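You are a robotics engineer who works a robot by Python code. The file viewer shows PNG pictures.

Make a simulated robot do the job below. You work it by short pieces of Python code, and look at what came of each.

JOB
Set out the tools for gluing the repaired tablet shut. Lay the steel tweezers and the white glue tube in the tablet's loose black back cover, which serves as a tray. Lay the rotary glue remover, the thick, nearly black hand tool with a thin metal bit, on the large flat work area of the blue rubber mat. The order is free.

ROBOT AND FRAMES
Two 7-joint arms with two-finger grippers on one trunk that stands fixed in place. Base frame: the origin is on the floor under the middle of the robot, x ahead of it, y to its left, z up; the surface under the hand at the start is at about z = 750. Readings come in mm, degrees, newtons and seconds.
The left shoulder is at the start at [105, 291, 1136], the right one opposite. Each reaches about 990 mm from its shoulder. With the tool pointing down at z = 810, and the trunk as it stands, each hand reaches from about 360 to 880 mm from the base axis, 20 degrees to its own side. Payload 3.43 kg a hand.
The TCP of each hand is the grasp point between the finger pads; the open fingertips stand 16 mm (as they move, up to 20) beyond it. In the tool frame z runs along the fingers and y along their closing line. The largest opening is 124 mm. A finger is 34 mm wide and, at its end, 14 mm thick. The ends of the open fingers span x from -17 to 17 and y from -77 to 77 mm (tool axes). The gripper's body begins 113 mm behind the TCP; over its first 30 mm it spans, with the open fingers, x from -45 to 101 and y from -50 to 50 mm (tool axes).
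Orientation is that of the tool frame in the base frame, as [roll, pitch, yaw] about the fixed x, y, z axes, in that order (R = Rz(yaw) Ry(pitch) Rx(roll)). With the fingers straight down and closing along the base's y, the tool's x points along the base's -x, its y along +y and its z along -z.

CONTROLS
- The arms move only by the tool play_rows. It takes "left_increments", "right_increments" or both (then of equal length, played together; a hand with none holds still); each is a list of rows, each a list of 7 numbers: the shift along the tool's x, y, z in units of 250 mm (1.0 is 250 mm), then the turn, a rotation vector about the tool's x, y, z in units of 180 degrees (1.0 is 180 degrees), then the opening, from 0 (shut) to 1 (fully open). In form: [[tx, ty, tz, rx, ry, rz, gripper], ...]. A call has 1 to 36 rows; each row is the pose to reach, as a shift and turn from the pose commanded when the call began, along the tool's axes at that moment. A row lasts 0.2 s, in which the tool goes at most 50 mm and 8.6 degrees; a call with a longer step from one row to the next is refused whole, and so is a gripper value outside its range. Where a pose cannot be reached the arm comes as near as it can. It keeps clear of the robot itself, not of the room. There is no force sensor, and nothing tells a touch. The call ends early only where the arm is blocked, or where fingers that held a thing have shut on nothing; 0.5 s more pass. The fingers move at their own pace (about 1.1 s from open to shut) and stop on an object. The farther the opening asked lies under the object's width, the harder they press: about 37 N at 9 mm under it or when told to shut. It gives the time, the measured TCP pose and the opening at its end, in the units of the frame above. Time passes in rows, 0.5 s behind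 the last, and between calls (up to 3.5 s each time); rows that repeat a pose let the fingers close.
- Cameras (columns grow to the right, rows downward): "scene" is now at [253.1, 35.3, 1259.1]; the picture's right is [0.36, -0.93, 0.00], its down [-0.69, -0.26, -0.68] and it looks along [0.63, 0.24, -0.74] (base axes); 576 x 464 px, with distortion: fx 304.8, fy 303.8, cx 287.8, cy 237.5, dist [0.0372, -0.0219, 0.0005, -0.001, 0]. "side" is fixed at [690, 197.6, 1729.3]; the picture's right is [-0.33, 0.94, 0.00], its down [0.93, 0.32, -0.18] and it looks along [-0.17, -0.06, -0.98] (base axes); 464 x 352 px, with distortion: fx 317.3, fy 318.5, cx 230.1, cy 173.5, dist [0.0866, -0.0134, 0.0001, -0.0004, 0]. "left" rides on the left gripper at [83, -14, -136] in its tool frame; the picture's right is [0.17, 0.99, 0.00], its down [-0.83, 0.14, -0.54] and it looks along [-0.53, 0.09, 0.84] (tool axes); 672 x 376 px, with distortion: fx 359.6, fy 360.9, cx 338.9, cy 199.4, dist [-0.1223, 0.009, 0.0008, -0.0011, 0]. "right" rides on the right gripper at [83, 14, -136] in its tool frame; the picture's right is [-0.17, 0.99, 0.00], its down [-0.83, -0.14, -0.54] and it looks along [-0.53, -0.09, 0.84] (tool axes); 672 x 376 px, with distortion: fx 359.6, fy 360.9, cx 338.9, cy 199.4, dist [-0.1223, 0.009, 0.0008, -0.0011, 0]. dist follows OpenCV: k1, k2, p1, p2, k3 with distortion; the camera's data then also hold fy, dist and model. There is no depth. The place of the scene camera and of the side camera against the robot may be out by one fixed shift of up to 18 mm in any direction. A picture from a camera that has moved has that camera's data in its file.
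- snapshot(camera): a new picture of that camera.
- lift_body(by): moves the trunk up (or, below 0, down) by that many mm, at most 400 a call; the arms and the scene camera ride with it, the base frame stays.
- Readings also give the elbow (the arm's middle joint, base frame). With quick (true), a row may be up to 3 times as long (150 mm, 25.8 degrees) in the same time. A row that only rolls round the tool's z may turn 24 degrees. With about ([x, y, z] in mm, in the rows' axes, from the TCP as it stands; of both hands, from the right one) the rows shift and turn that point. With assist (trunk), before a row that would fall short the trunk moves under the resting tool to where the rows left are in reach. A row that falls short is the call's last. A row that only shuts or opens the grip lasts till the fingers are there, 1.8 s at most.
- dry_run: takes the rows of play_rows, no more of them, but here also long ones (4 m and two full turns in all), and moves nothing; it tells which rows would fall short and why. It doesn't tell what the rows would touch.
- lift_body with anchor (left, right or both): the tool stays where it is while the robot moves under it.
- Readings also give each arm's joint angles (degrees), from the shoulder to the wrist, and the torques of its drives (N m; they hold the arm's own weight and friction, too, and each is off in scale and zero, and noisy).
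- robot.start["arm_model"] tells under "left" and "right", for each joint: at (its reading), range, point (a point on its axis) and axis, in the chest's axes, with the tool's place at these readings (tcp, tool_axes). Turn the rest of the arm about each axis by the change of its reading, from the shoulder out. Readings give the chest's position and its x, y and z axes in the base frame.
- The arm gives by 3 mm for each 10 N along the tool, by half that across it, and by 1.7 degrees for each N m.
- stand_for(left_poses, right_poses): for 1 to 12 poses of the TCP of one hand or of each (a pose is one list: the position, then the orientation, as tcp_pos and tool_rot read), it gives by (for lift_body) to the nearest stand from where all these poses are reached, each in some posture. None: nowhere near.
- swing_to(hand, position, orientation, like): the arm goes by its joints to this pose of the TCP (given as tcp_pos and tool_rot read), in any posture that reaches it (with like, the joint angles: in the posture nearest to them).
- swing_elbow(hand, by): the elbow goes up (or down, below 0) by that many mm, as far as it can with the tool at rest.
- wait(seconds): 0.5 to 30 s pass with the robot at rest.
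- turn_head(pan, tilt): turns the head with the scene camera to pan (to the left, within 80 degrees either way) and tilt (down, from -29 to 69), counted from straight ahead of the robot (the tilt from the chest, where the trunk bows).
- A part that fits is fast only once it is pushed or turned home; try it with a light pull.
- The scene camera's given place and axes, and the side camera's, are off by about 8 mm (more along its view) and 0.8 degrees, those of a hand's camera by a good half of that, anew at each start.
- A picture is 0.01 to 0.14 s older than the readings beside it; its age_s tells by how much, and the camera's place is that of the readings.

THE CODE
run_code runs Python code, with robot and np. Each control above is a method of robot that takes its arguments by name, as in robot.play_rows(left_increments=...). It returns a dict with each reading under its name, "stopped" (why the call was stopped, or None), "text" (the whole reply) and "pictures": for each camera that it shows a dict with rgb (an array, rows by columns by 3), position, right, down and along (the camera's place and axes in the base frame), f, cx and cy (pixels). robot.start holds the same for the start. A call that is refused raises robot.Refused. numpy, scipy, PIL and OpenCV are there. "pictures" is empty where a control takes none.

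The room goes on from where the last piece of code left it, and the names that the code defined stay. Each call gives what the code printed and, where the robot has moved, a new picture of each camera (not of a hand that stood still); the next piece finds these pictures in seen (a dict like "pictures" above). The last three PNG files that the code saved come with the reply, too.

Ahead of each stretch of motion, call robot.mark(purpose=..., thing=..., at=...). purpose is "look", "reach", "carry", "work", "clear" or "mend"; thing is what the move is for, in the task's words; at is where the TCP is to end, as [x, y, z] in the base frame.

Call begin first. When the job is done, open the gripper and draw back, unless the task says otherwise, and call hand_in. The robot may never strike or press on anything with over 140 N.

Request:
begin()

```text
The code runs in /workdir/runs/start0.
t: 0.0
left_tcp_pos: [552.9, 427.2, 995.6]
left_tool_rot: [-179.9, 0.0, -180.0]
left_gripper_width: 123.8
left_joint angles: [2.3, 136.7, 35.9, 104.8, -71.1, 33.5, 138.3]
left_joint torques: [18.65, 11.09, 7.36, -4.98, 0.01, 0.12, 0.01]
left_elbow: [290.9, 542.5, 1364.4]
right_tcp_pos: [504.1, -96.9, 964.3]
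right_tool_rot: [180.0, 0.1, -180.0]
right_gripper_width: 124.1
right_joint angles: [165.7, 14.3, -113.1, 112.5, -63.7, 30.4, -172.5]
right_joint torques: [22.02, 2.12, 10.3, -5.65, 0.18, -0.23, -0.07]
right_elbow: [413.7, -359.7, 1365.2]
trunk travel left (down, up): [-286.0, 305.0]
chest position: [88.1, 0.5, 1146.7]
chest axes: [[0.8061, -0.0002, -0.5917], [0.0002, 1.0, 0.0], [0.5917, -0.0001, 0.8061]]
head pan, tilt: [21.0, 47.4]
at 0 s; pictures: scene, right, left, side
```

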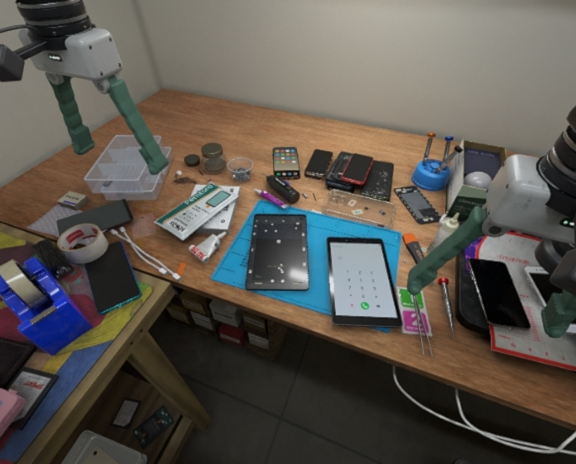

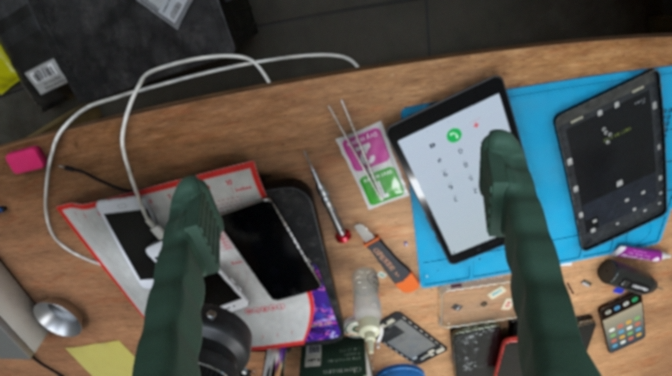

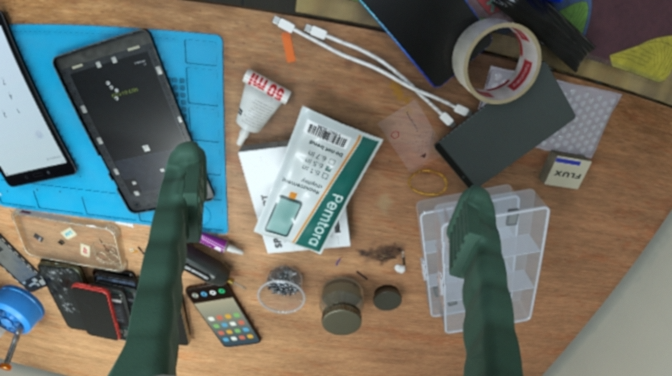

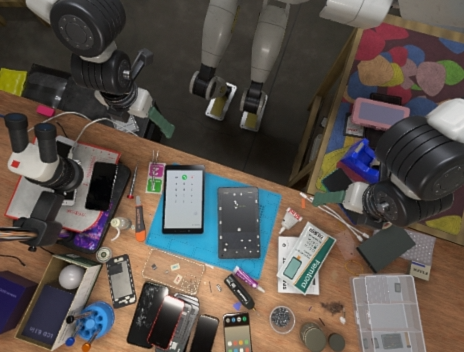

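```python
import cv2, json
from PIL import Image
S=robot.start
print(S.keys())
P0=S['pictures']
for k,p in P0.items():
    print(k,{a:(b if a!='rgb' else b.shape) for a,b in p.items()})
def save(p,name,box=None,s=3):
    im=p['rgb']
    if box: im=im[box[1]:box[3],box[0]:box[2]]
    im=cv2.resize(np.ascontiguousarray(im),None,fx=s,fy=s,interpolation=cv2.INTER_CUBIC)
    Image.fromarray(im).save(name)
save(P0['scene'],'a.png',(150,130,470,370),4)
save(P0['side'],'b.png',(110,130,350,352),5)
save(P0['left'],'c.png',(0,0,400,376),3)
print(S['arm_model'])
```

```text
dict_keys(['stopped', 'text', 't', 'left_tcp_pos', 'left_tool_rot', 'left_gripper_width', 'left_joint angles', 'left_joint torques', 'left_elbow', 'right_tcp_pos', 'right_tool_rot', 'right_gripper_width', 'right_joint angles', 'right_joint torques', 'right_elbow', 'trunk travel left (down, up)', 'chest position', 'chest axes', 'head pan, tilt', 'pictures', 'arm_model'])
scene {'position': array([ 253.1,   35.3, 1259.1]), 'right': array([ 0.3583, -0.9336,  0.    ]), 'down': array([-0.6871, -0.2637, -0.677 ]), 'along': array([ 0.6321,  0.2425, -0.736 ]), 'f': 304.8, 'cx': 287.8, 'cy': 237.5, 'fy': 303.8, 'dist': array([ 0.0372, -0.0219,  0.0005, -0.001 ,  0.    ]), 'model': 'radial', 'age_s': 0.105, 'rgb': (464, 576, 3)}
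right {'position': array([ 420.2,  -83.4, 1101.9]), 'right': array([ 0.1664,  0.9861, -0.0012]), 'down': array([ 0.8299, -0.1394,  0.5403]), 'along': array([ 0.5326, -0.0909, -0.8415]), 'f': 359.6, 'cx': 338.9, 'cy': 199.4, 'fy': 360.9, 'dist': array([-0.1223,  0.009 ,  0.0008, -0.0011,  0.    ]), 'model': 'radial', 'age_s': 0.127, 'rgb': (376, 672, 3)}
left {'position': array([ 468.7,  413.9, 1130.8]), 'right': array([-0.1645,  0.9864,  0.0011]), 'down': array([0.8313, 0.138 , 0.5383]), 'along': array([ 0.5308,  0.0894, -0.8427]), 'f': 359.6, 'cx': 338.9, 'cy': 199.4, 'fy': 360.9, 'dist': array([-0.1223,  0.009 ,  0.0008, -0.0011,  0.    ]), 'model': 'radial', 'age_s': 0.132, 'rgb': (376, 672, 3)}
side {'position': array([ 690. ,  197.6, 1729.3]), 'right': array([-0.3276,  0.9448,  0.    ]), 'down': array([ 0.9288,  0.3221, -0.1832]), 'along': array([-0.1731, -0.06  , -0.9831]), 'f': 317.3, 'cx': 230.1, 'cy': 173.5, 'fy': 318.5, 'dist': array([ 0.0866, -0.0134,  0.0001, -0.0004,  0.    ]), 'model': 'radial', 'age_s': 0.107, 'rgb': (352, 464, 3)}
{'left': {'at': [2.33, 136.65, 35.87, 104.82, -71.14, 33.55, 138.28], 'range': [[-66.0, 170.0], [-23.0, 147.0], [-147.0, 147.0], [2.0, 144.0], [-84.0, 84.0], [-115.0, 115.0], [-172.0, 172.0]], 'point': [[20.0, 216.0, 0.0], [20.0, 291.0, 0.0], [16.6, 370.2, 83.9], [34.1, 541.4, 293.5], [252.6, 397.7, 384.1], [318.9, 427.2, 349.8], [351.5, 427.2, 305.5]], 'axis': [[0.0, -1.0, 0.0], [0.9992, 0.0, 0.0406], [0.0296, -0.6864, -0.7266], [0.608, 0.5893, -0.532], [-0.1744, -0.5546, -0.8136], [-0.5365, 0.7464, -0.3938], [-0.5918, 0.0, 0.8061]], 'slides': [False, False, False, False, False, False, False], 'tcp': [463.9, 427.3, 152.3], 'tool_axes': [[-0.8061, 0.0001, -0.5918], [0.0, 1.0, 0.0001], [0.5918, 0.0, -0.8061]]}, 'right': {'at': [165.67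, 14.34, -113.1, 112.54, -63.68, 30.45, -172.46], 'range': [[-66.0, 170.0], [-23.0, 147.0], [-147.0, 147.0], [2.0, 144.0], [-84.0, 84.0], [-115.0, 115.0], [-172.0, 172.0]], 'point': [[20.0, -216.1, 0.0], [20.0, -291.0, 0.0], [47.7, -319.6, 108.4], [126.3, -357.7, 365.2], [224.3, -101.7, 327.0], [297.8, -96.3, 295.1], [330.4, -96.3, 250.8]], 'axis': [[0.0, -1.0, 0.0], [0.9689, 0.0, -0.2475], [0.2398, -0.2477, 0.9387], [-0.8672, 0.3801, 0.3218], [0.3888, 0.1128, 0.9144], [-0.1055, 0.9914, -0.0775], [0.592, 0.0, -0.806]], 'slides': [False, False, False, False, False, False, False], 'tcp': [442.8, -96.3, 97.6], 'tool_axes': [[-0.806, 0.0004, -0.592], [0.0003, 1.0, 0.0002], [0.592, 0.0, -0.806]]}}
at 0 s; pictures: a.png, b.png, c.png
```

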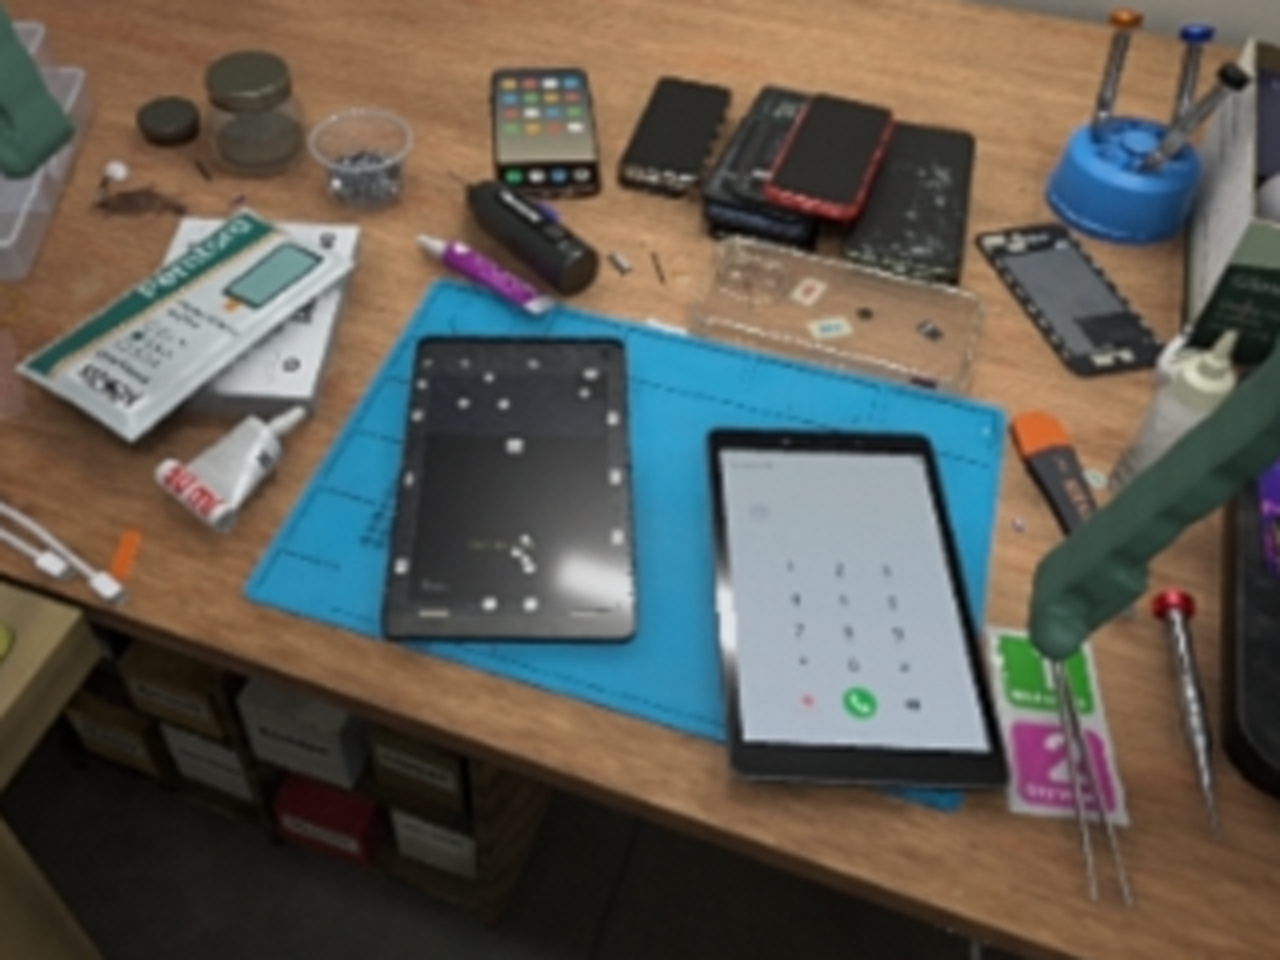

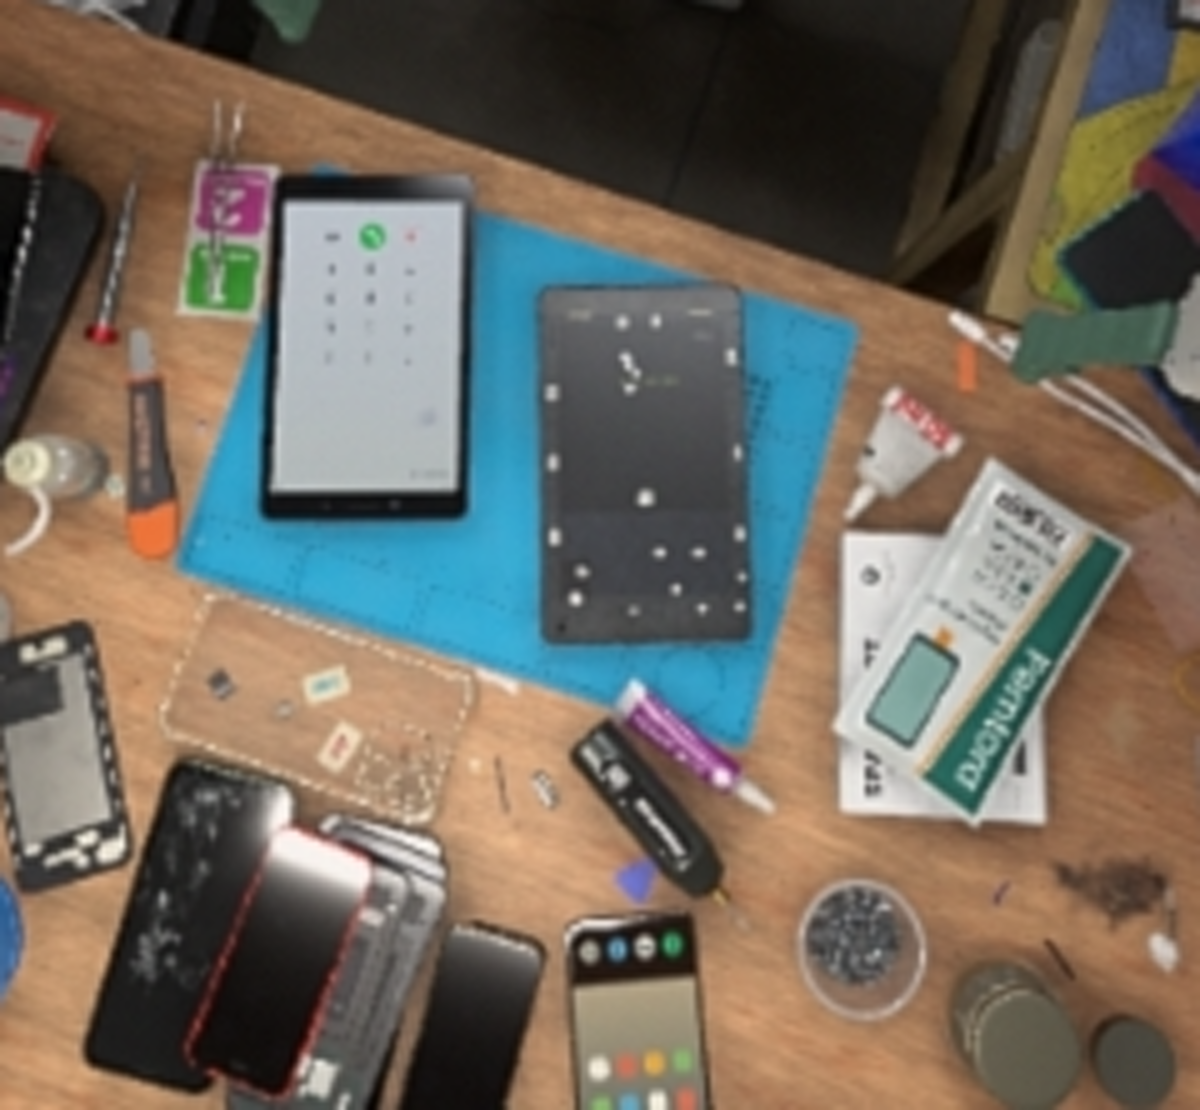

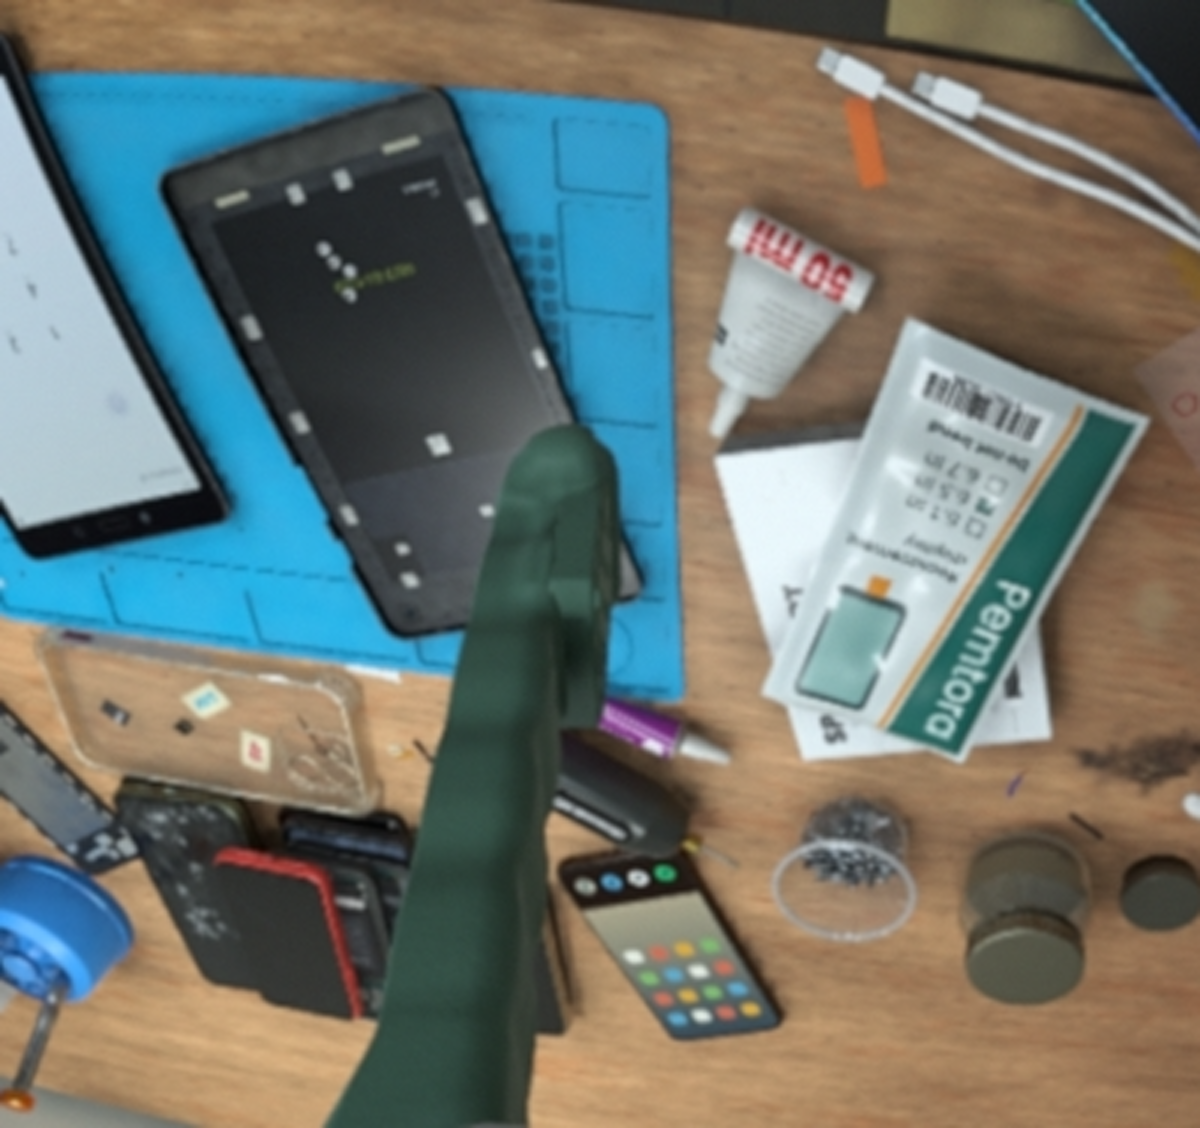

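```python
from scipy.spatial.transform import Rotation as Rot
def Kd(p): return np.array([[p['f'],0,p['cx']],[0,p['fy'],p['cy']],[0,0,1.]]),np.array(p['dist'],float)
def Rc(p): return np.array([p['right'],p['down'],p['along']],float)
def ray(p,uv):
    K,d=Kd(p)
    n=cv2.undistortPointsIter(np.array([[uv]],float),K,d,None,None,(3,100,1e-9))[0,0]
    v=Rc(p).T@np.array([n[0],n[1],1.]); return v/np.linalg.norm(v)
def onz(p,uv,z):
    v=ray(p,uv); o=np.array(p['position'],float); return o+v*(z-o[2])/v[2]
def proj(p,X):
    X=np.asarray(X,float); c=(X-np.array(p['position']))@Rc(p).T
    x=c[...,0]/c[...,2]; y=c[...,1]/c[...,2]; k1,k2,p1,p2,k3=p['dist']; r=x*x+y*y
    a=1+k1*r+k2*r*r+k3*r**3
    xd=x*a+2*p1*x*y+p2*(r+2*x*x); yd=y*a+p1*(r+2*y*y)+2*p2*x*y
    return np.stack([p['f']*xd+p['cx'],p['fy']*yd+p['cy']],-1)
def tri(obs):
    A=np.zeros((3,3));b=np.zeros(3)
    for p,uv in obs:
        v=ray(p,uv);M=np.eye(3)-np.outer(v,v);A+=M;b+=M@np.array(p['position'])
    X=np.linalg.solve(A,b); return X,[np.round(proj(p,X)-uv,1) for p,uv in obs]
def ortho(p,x0,x1,y0,y1,z=750,s=3,grid=20,name=None):
    # picture: up = +x, left = +y
    H=int((x1-x0)*s);W=int((y1-y0)*s)
    xs=x1-(np.arange(H))/s; ys=y1-(np.arange(W))/s
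    X,Y=np.meshgrid(xs,ys,indexing='ij')
    uv=proj(p,np.stack([X,Y,np.full_like(X,z)],-1)).astype(np.float32)
    im=cv2.remap(np.ascontiguousarray(p['rgb']),uv[...,0],uv[...,1],cv2.INTER_CUBIC)
    if grid:
        ov=im.copy()
        for x in range(int(np.ceil(x0/grid))*grid,int(x1)+1,grid):
            r=int((x1-x)*s); cv2.line(ov,(0,r),(W,r),(255,255,0),1)
        for y in range(int(np.ceil(y0/grid))*grid,int(y1)+1,grid):
            c=int((y1-y)*s); cv2.line(ov,(c,0),(c,H),(255,255,0),1)
        im=cv2.addWeighted(im,.78,ov,.22,0)
        for x in range(int(np.ceil(x0/grid))*grid,int(x1)+1,grid):
            cv2.putText(im,str(x),(2,int((x1-x)*s)+4),0,.4,(255,255,0),1)
        for y in range(int(np.ceil(y0/grid))*grid,int(y1)+1,grid):
            cv2.putText(im,str(y),(int((y1-y)*s)-12,12),0,.4,(255,255,0),1)
    if name: Image.fromarray(im).save(name)
    return im
ortho(P0['side'],400,820,-80,400,752,2.5,name='a.png')
ortho(P0['scene'],400,820,-80,400,752,2.5,name='b.png')
ortho(P0['right'],400,820,-80,400,752,2.5,name='c.png');
```

```text
at 0 s; pictures: a.png, b.png, c.png
```

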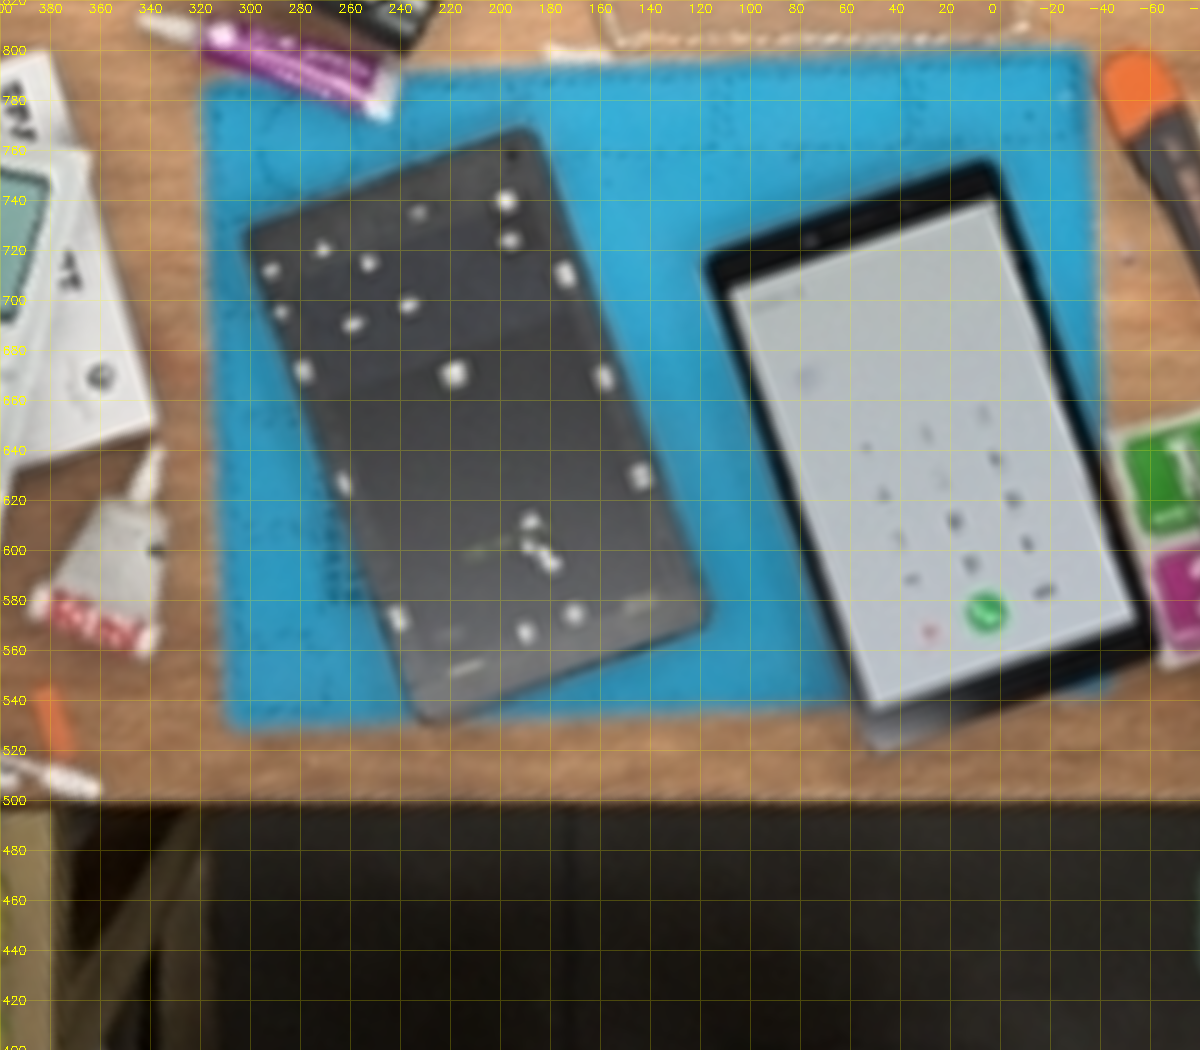

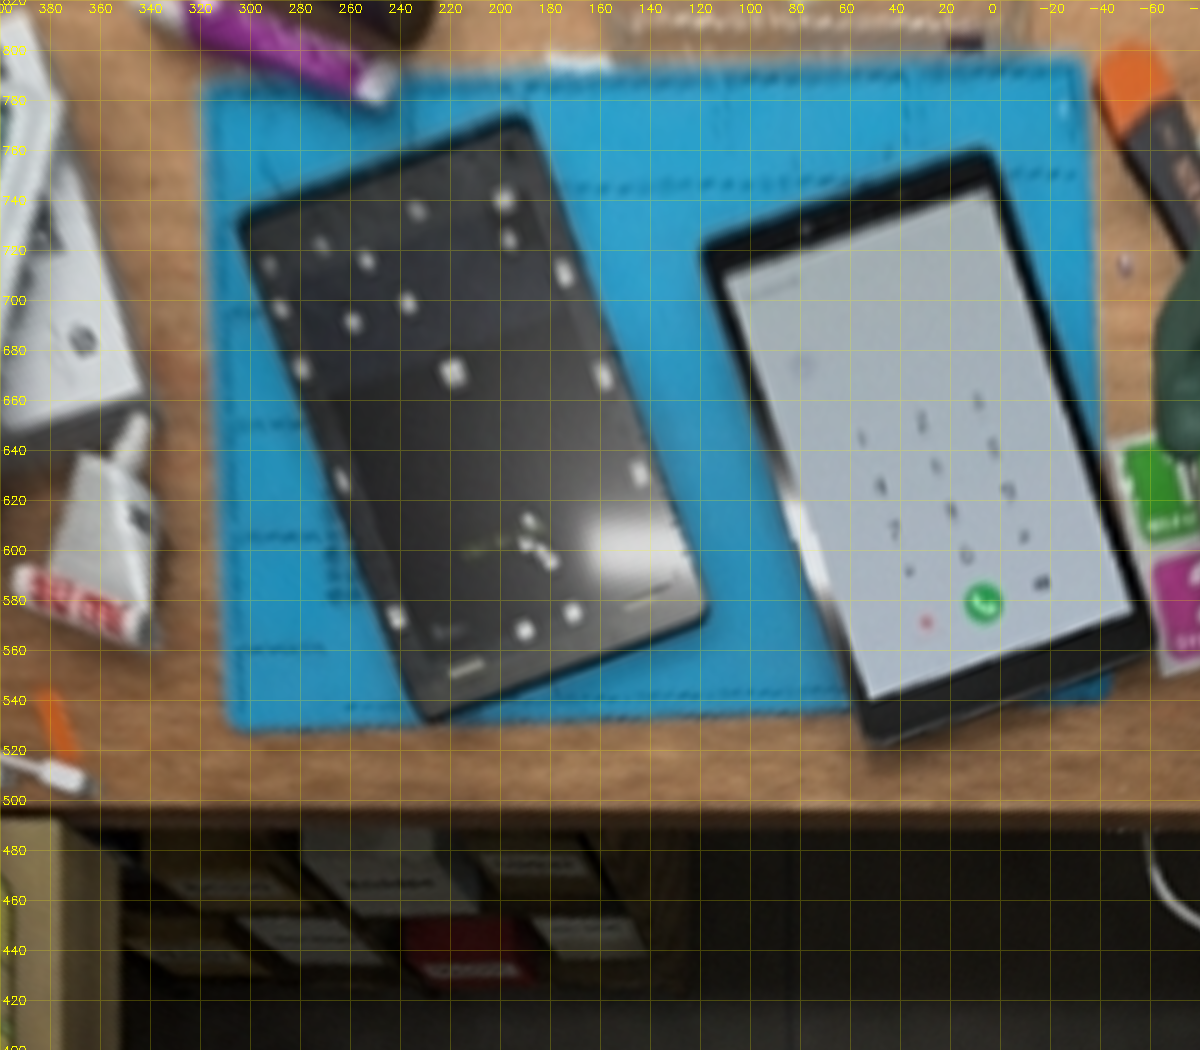

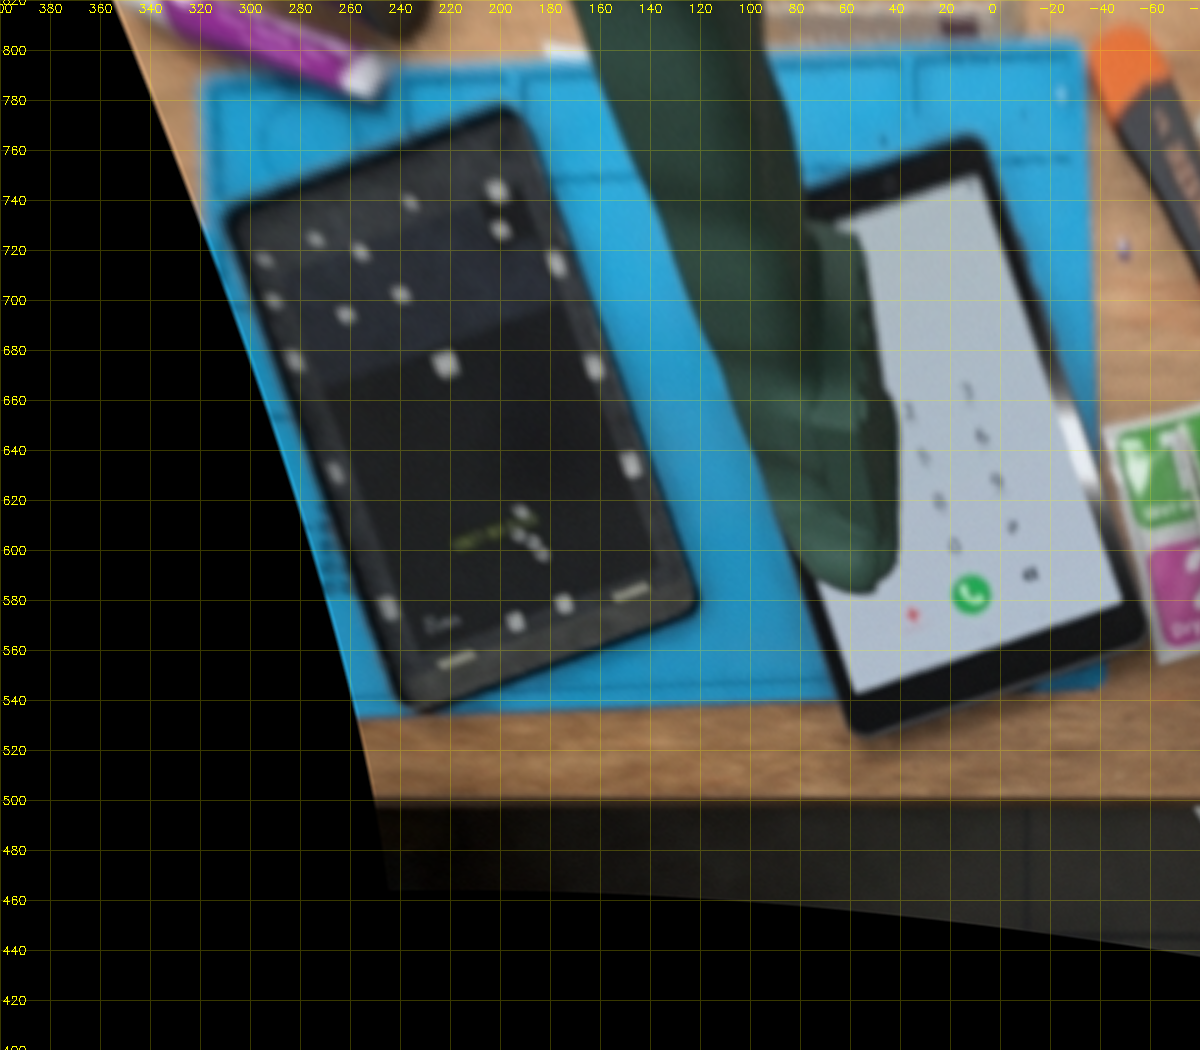

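```python
def multi(ps,box,z,s,name,grid=20):
    ims=[ortho(p,*box,z,s,grid) for p in ps]
    Image.fromarray(np.hstack(ims)).save(name)
multi([P0['side'],P0['scene'],P0['left']],(750,960,190,390),765,2.6,'a.png')
ortho(P0['left'],480,860,40,500,752,2.6,name='b.png')
multi([P0['side'],P0['scene'],P0['right']],(490,680,-150,-30),752,4,'c.png')
```

```text
at 0 s; pictures: a.png, b.png, c.png
```

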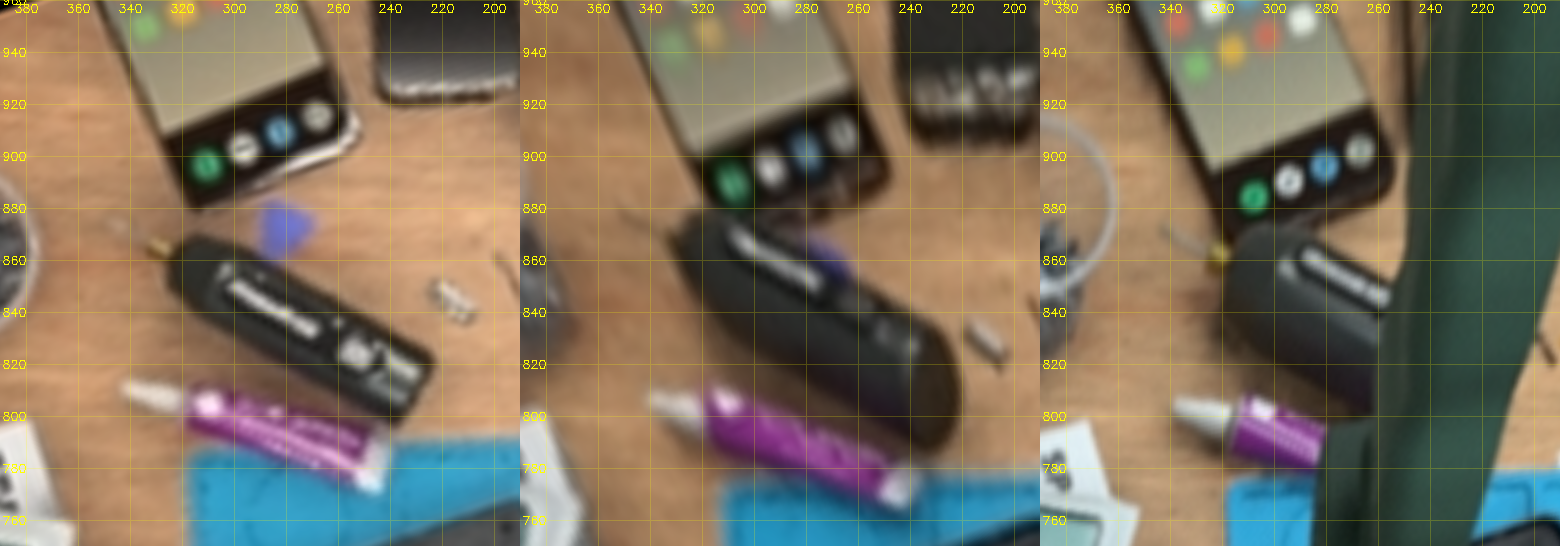

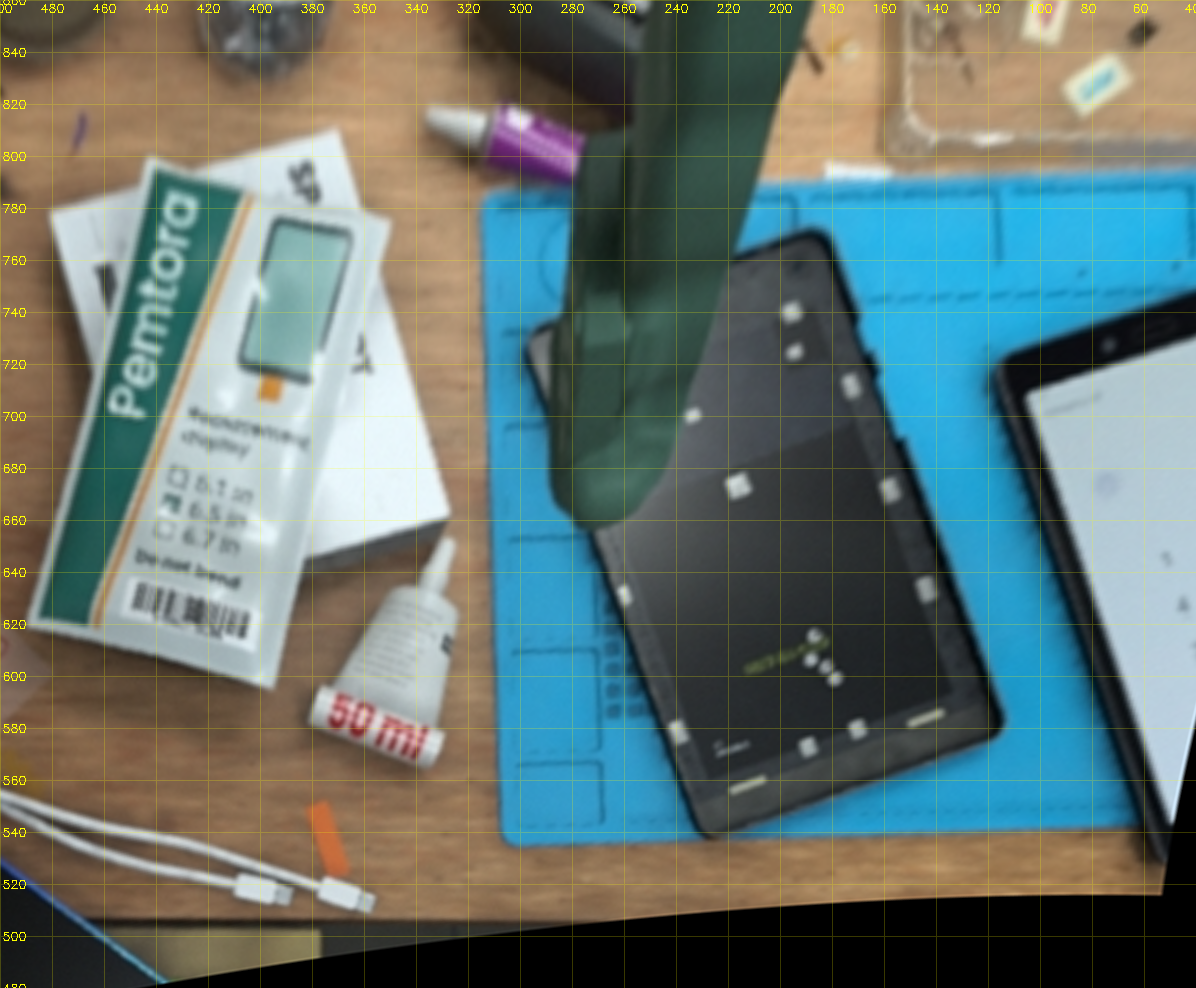

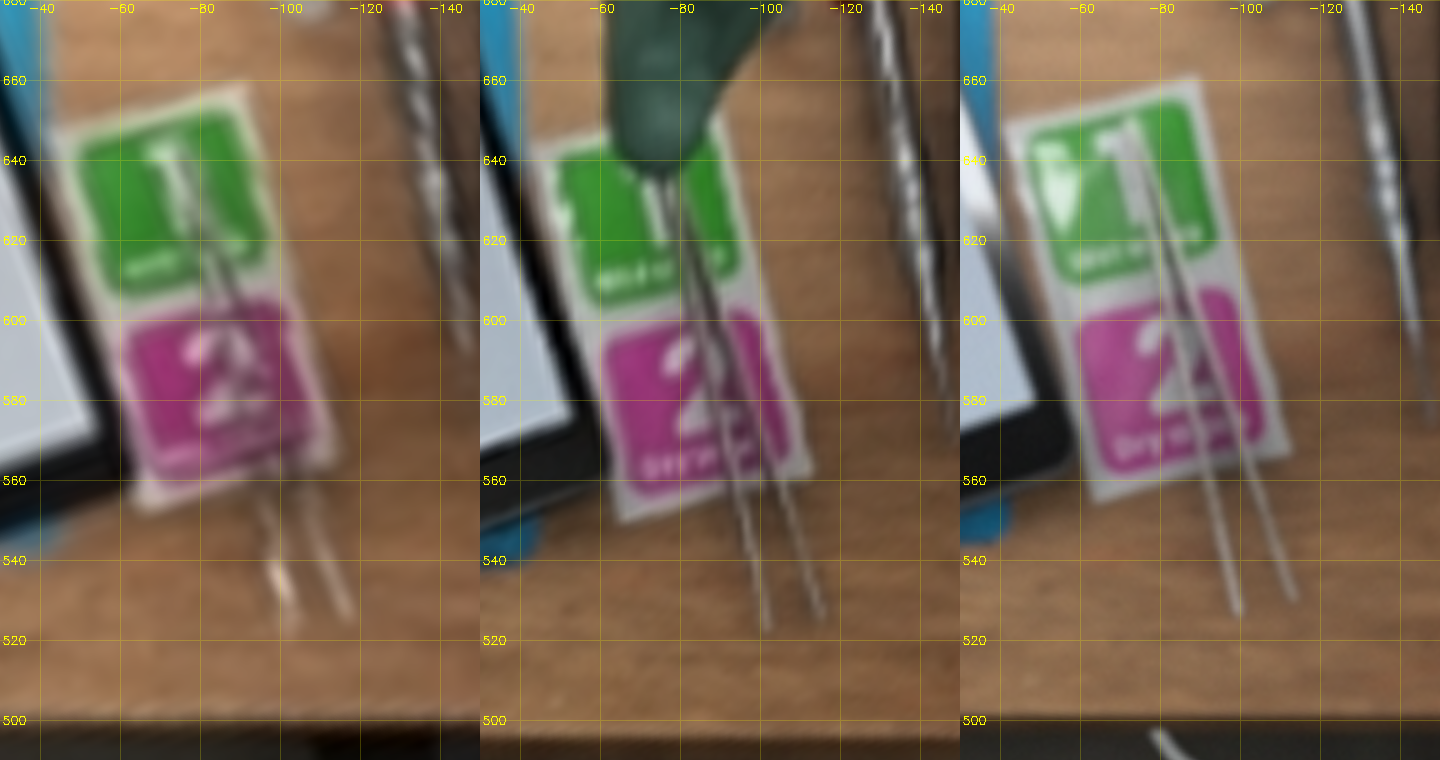

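```python
from scipy.optimize import least_squares
CORR={k:np.zeros(6) for k in ['scene','side','left','right']}
VIEWS=[(k,P0[k]) for k in ['side','scene','left','right']]
def cor(k,p,c=None):
    c=CORR[k] if c is None else c
    R=Rc(p); U,_,Vt=np.linalg.svd(R); R=U@Vt
    q=dict(p); q['position']=np.array(p['position'])+R.T@c[:3]
    R2=Rot.from_rotvec(np.radians(c[3:])).as_matrix()@R
    q['right'],q['down'],q['along']=R2; return q
def patch(p,X,h,s=3):
    im=ortho(p,X[0]-h,X[0]+h+1e-6,X[1]-h,X[1]+h+1e-6,X[2],s,0).astype(np.float32)
    return cv2.GaussianBlur(im,(0,0),2.0)
def inview(p,X,m=12):
    if (np.array(X)-p['position'])@p['along']<40: return False
    c=(np.array(X)-p['position'])@Rc(p).T
    if np.hypot(c[0],c[1])/c[2]>1.25: return False
    u,v=proj(p,X); H,W=p['rgb'].shape[:2]; return m<u<W-m and m<v<H-m
def match(pr,Xr,p,X,h=10,sr=9,s=3):
    T=patch(pr,Xr,h,s); I=patch(p,X,h+sr,s)
    r=cv2.matchTemplate(I,T,cv2.TM_CCOEFF_NORMED); _,mx,_,(c,rw)=cv2.minMaxLoc(r)
    if not(0<c<r.shape[1]-1 and 0<rw<r.shape[0]-1): return None,0
    f=lambda a,b,c_:0.5*(a-c_)/(a-2*b+c_)
    dc=f(*r[rw,c-1:c+2]); dr=f(*r[rw-1:rw+2,c])
    Y=np.array([X[0]-(rw+dr-sr*s)/s, X[1]-(c+dc-sr*s)/s, X[2]])
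    return proj(p,Y),mx
F0={'c1':(671,218,753),'c2':(740,198,753),'c3':(711,174,753),'c4':(670,158,753),'c5':(630,144,753),'c6':(603,186,753),'c7':(574,170,753),'c8':(567,189,753),'c9':(573,240,753),'c10':(627,262,753),'c11':(672,279,753),'c12':(698,237,753),'c13':(715,252,753),'c14':(553,213,753),
'm1':(531,308,752),'m2':(785,318,752),'m3':(799,-33,752),'or':(541,380,750),'wh':(798,178,750),'call':(575,5,761),'star':(568,28,761),'s1':(704,108,761),'s2':(741,3,761),'s3':(572,-53,761),'s4':(537,51,761),
'w1':(655,-88,751),'w2':(604,-60,751),'w3':(563,-112,751),'card1':(828,80,752),'card2':(858,103,752),'g1':(897,311,759),'g2':(909,282,759),'pem':(685,397,775),'pem2':(615,430,775),'pick':(872,280,751),'usb':(508,370,755)}
FX={k:np.array(v,float) for k,v in F0.items()}
OBS={k:{0:proj(P0['side'],FX[k])} for k in FX}
def addview(i,thr=0.8,ref=None,sr=9):
    k,p=VIEWS[i]; p=cor(k,p); out=[]
    for n in FX:
        if not inview(p,FX[n]): continue
        best=(None,0)
        for j in OBS[n]:
            if j==i or (ref is not None and j not in ref): continue
            pr=cor(*VIEWS[j]); Xr=onz(pr,OBS[n][j],FX[n][2])
            uv,sc=match(pr,Xr,p,FX[n],sr=sr)
            if sc>best[1]: best=(uv,sc)
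        if best[1]>thr: OBS[n][i]=best[0]; out.append((n,round(best[1],2)))
    print(i,k,out)
for i in (1,2,3): addview(i)
SIG={'scene':[9,9,11,.5,.5,.5],'side':[9,9,11,.5,.5,.5],'left':[2.5,2.5,3.5,.3,.3,.3],'right':[2.5,2.5,3.5,.3,.3,.3]}
EXTRA=[]
def BA(verbose=True):
    names=[n for n in FX if len(OBS[n])>1]; ks=list(CORR)
    idx={i:[j for j,n in enumerate(names) if i in OBS[n]] for i in range(len(VIEWS))}
    uv={i:np.array([OBS[names[j]][i] for j in idx[i]]) for i in idx}
    nv=len(VIEWS)
    def res(x):
        C={k:x[6*a:6*a+6] for a,k in enumerate(ks)}; D=x[24:24+6*nv].reshape(-1,6); X=x[24+6*nv:].reshape(-1,3); r=[]
        for i,(k,p) in enumerate(VIEWS):
            if len(idx[i]):
                e=((proj(cor(k,p,C[k]+D[i]),X[idx[i]])-uv[i])/0.35).ravel()
                r.append(np.sign(e)*np.sqrt(4*np.log1p(e*e/4)))
        for k in ks: r.append(C[k]/SIG[k])
        r.append((D/[.3,.3,.3,.06,.06,.06]).ravel())
        zc=X[[j for j,n in enumerate(names) if n[0]=='c' and n[1].isdigit()],2]; r.append((zc-zc.mean())/0.4)
        zm=X[[j for j,n in enumerate(names) if n in('m1','m2','m3')],2]; r.append((zm-zm.mean())/0.7)
        for f in EXTRA: r.append(f(C))
        return np.concatenate(r)
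    x0=np.concatenate([CORR[k] for k in ks]+[np.zeros(6*nv)]+[FX[n] for n in names])
    s=least_squares(res,x0,x_scale='jac'); cov=np.linalg.inv(s.jac.T@s.jac); sd=np.sqrt(np.diag(cov))
    for a,k in enumerate(ks): CORR[k]=s.x[6*a:6*a+6]; print(k,CORR[k].round(2),sd[6*a:6*a+6].round(2))
    o=24+6*nv
    for j,n in enumerate(names):
        FX[n]=s.x[o+3*j:o+3*j+3]
        if verbose: print(n,FX[n].round(1),sd[o+3*j:o+3*j+3].round(1),{i:float(np.linalg.norm(proj(cor(VIEWS[i][0],VIEWS[i][1],CORR[VIEWS[i][0]]+s.x[24+6*i:30+6*i]),FX[n])-u).round(1)) for i,u in OBS[n].items()})
BA()
```

```text
1 scene [('c1', 0.99), ('c2', 0.99), ('c3', 0.97), ('c4', 0.92), ('c5', 0.87), ('c6', 0.94), ('c7', 0.91), ('c8', 0.97), ('c9', 0.9), ('c10', 0.93), ('c11', 0.96), ('c12', 0.96), ('c13', 0.98), ('c14', 0.98), ('m1', 0.98), ('m2', 0.96), ('m3', 0.98), ('or', 0.92), ('wh', 0.98), ('call', 0.97), ('star', 0.94), ('s1', 1.0), ('s2', 0.99), ('s3', 0.99), ('s4', 0.92), ('w2', 0.96), ('w3', 0.92), ('card1', 0.94), ('card2', 0.91), ('g1', 0.95), ('pem', 0.99), ('pem2', 0.88), ('usb', 0.88)]
2 left [('c1', 0.97), ('c2', 0.98), ('c3', 0.85), ('c4', 0.89), ('c5', 0.9), ('c6', 0.92), ('c7', 0.96), ('c8', 0.97), ('c9', 0.96), ('c12', 0.87), ('c14', 0.97), ('m1', 0.97), ('m2', 0.95), ('or', 0.96), ('wh', 0.98), ('s1', 0.95), ('card1', 0.95), ('card2', 0.98), ('g1', 0.97), ('pem', 0.94), ('pem2', 0.91), ('usb', 0.96)]
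3 right [('c1', 0.99), ('c2', 0.99), ('c3', 0.98), ('c4', 0.98), ('c5', 0.96), ('c6', 0.96), ('c7', 0.99), ('c8', 0.99), ('c9', 0.94), ('c10', 0.85), ('c11', 0.84), ('c12', 0.98), ('c13', 0.99), ('c14', 0.99), ('m2', 0.99), ('m3', 0.98), ('wh', 0.99), ('call', 0.98), ('star', 0.96), ('s2', 1.0), ('s3', 0.99), ('s4', 0.99), ('w1', 0.97), ('w2', 0.94), ('w3', 0.84), ('card1', 0.97), ('g1', 0.93)]
scene [-3.61 -6.14  8.91  0.35 -0.57  0.03] [2.66 2.58 2.78 0.19 0.22 0.17]
side [-0.9   6.12 11.51 -0.1   0.06 -0.32] [5.35 5.51 4.86 0.33 0.31 0.2 ]
left [ 1.01 -0.37 -6.87  0.25 -0.19  0.08] [2.35 1.99 2.54 0.18 0.2  0.17]
right [-0.91  0.26  5.14 -0.14 -0.02 -0.22] [2.35 1.96 2.53 0.15 0.17 0.17]
c1 [674.2 215.8 753.4] [2.9 2.1 3.8] {0: 0.1, 1: 0.0, 2: 0.0, 3: 0.1}
c2 [742.  195.6 753.5] [3.3 2.2 3.8] {0: 0.1, 1: 0.1, 2: 0.0, 3: 0.1}
c3 [713.4 171.9 753.6] [3.1 2.1 3.8] {0: 0.1, 1: 0.1, 2: 0.2, 3: 0.1}
c4 [673.2 156.5 753.6] [2.9 2.1 3.8] {0: 0.0, 1: 0.1, 2: 0.3, 3: 0.2}
c5 [634.1 143.2 753.5] [2.7 2.  3.8] {0: 0.2, 1: 0.0, 2: 0.2, 3: 0.1}
c6 [607.3 184.7 753.4] [2.6 2.  3.8] {0: 0.1, 1: 0.0, 2: 0.1, 3: 0.0}
c7 [578.3 169.1 753.5] [2.5 2.  3.8] {0: 0.1, 1: 0.1, 2: 0.0, 3: 0.0}
c8 [571.8 187.9 753.5] [2.5 2.  3.8] {0: 0.1, 1: 0.1, 2: 0.0, 3: 0.1}
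c9 [578.3 238.3 753.4] [2.5 2.1 3.8] {0: 0.2, 1: 0.2, 2: 0.2, 3: 0.0}
c10 [631.4 259.1 753.5] [2.7 2.2 3.8] {0: 0.1, 1: 0.1, 3: 0.1}
c11 [675.4 276.2 753.6] [3.  2.3 3.8] {0: 0.1, 1: 0.2, 3: 0.2}
c12 [701.  233.9 753.5] [3.1 2.2 3.8] {0: 0.2, 1: 0.1, 2: 0.1, 3: 0.1}
c13 [718.  248.9 753.5] [3.2 2.3 3.8] {0: 0.0, 1: 0.1, 3: 0.1}
c14 [557.4 211.1 753.5] [2.4 2.  3.7] {0: 0.2, 1: 0.2, 2: 0.0, 3: 0.1}
m1 [536.3 305.3 751.4] [2.4 2.2 3.8] {0: 0.1, 1: 0.1, 2: 0.1}
m2 [786.4 313.4 751. ] [3.6 2.5 3.9] {0: 0.5, 1: 0.1, 2: 0.3, 3: 0.0}
m3 [799.8 -32.6 751.4] [3.8 2.6 3.9] {0: 0.2, 1: 0.1, 3: 0.1}
or [546.5 375.8 750.2] [2.4 2.5 4. ] {0: 0.2, 1: 0.0, 2: 0.1}
wh [799.6 175.7 749.6] [3.6 2.2 3.9] {0: 0.1, 1: 0.1, 2: 0.1, 3: 0.0}
call [578.4   5.4 759. ] [2.6 2.2 4. ] {0: 0.1, 1: 0.1, 3: 0.1}
star [571.2  28.4 759.2] [2.5 2.2 3.9] {0: 0.1, 1: 0.0, 3: 0.0}
s1 [706.7 107.1 758.6] [3.1 2.2 3.9] {0: 0.1, 1: 0.1, 2: 0.1}
s2 [742.6   2.8 758.6] [3.4 2.4 3.9] {0: 0.1, 1: 0.2, 3: 0.1}
s3 [575.3 -52.  758.5] [2.6 2.5 4.1] {0: 0.2, 1: 0.2, 3: 0.1}
s4 [540.7  51.3 759. ] [2.4 2.1 3.9] {0: 0.1, 1: 0.1, 3: 0.0}
w1 [657.2 -87.4 750.5] [3.1 2.7 4.1] {0: 0.3, 3: 0.1}
w2 [607.  -59.1 751.1] [2.8 2.5 4.1] {0: 0.2, 1: 0.1, 3: 0.1}
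w3 [ 565.  -109.3  750.8] [2.7 2.7 4.3] {0: 0.3, 1: 0.4, 3: 0.3}
card1 [828.7  78.3 750.8] [3.9 2.3 3.9] {0: 0.1, 1: 0.2, 2: 0.2, 3: 0.2}
card2 [858.6 101.2 750.7] [4.1 2.4 4. ] {0: 0.0, 1: 0.0, 2: 0.0}
g1 [898.2 306.2 757.3] [4.3 2.6 3.9] {0: 0.1, 1: 0.1, 2: 0.1, 3: 0.0}
pem [689.9 391.6 780.5] [3.1 2.7 3.8] {0: 0.3, 1: 0.2, 2: 0.2}
pem2 [620.7 423.2 782. ] [2.8 2.8 3.8] {0: 0.1, 1: 0.1, 2: 0.1}
usb [515.  370.3 754.1] [2.4 2.5 3.9] {0: 1.2, 1: 0.1, 2: 0.1}
at 0 s; pictures: none, as the robot has not moved
```

```python
def Rt(yaw,tilt=0,roll=0):
    # yaw: heading of -tool x ; tilt>0 : fingers point forward along heading
    return Rot.from_euler('z',yaw,degrees=True)*Rot.from_euler('y',-tilt,degrees=True)*Rot.from_euler('x',roll,degrees=True)*Rot.from_euler('xyz',[180,0,180],degrees=True)
CMD={h:[np.array(S[h+'_tcp_pos'],float),Rot.from_euler('xyz',S[h+'_tool_rot'],degrees=True),124.] for h in('left','right')}
def rows_for(h,poses):
    p0,R0,_=CMD[h]
    return [[float(a) for a in list(R0.inv().apply(np.array(p)-p0)/250)+list((R0.inv()*R).as_rotvec()/np.pi)+[min(1,max(0,g/124))]] for p,R,g in poses]
def dry(h,poses):
    r=robot.dry_run(**{h+'_increments':rows_for(h,poses)}); print(r['text']); return r
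dry('right',[((595,-88,830),Rt(16),30),((595,-88,772),Rt(16),30),((595,-88,830),Rt(16),30),((665,182,830),Rt(20),30),((665,182,775),Rt(20),30)])
dry('left',[((605,348,850),Rt(-18),60),((605,348,775),Rt(-18),60),((605,348,830),Rt(-18),60),((650,230,778),Rt(10),60),((840,285,850),Rt(61),60),((840,285,778),Rt(61),60),((840,285,850),Rt(61),60),((660,125,780),Rt(20),60)])
save(P0['scene'],'a.png',(20,40,200,190),6)
save(P0['scene'],'b.png',(390,150,576,350),5)
save(P0['right'],'c.png',(100,100,600,376),3)
```

```text
right hand would fall short: row 1, 2, 3, 4, 5 (row 1: joint 1, 7 at its end (1 is at the shoulder); short by 142.0 mm and 14.0 degrees; no clear posture reaches the last pose from here; it does with the tool turned by [27.0, -13.0, 0.0] degrees about the base axes; with assist the robot looks for a place from which the rows are in reach)
left hand would fall short: row 4, 5, 6, 7, 8 (row 4: joint 2, 5 at its end (1 is at the shoulder); short by 47.0 mm and 9.0 degrees; another posture of the arm reaches the last pose; with assist the robot looks for a place from which the rows are in reach)
at 0 s; pictures: scene, side, a.png, b.png, c.png
```

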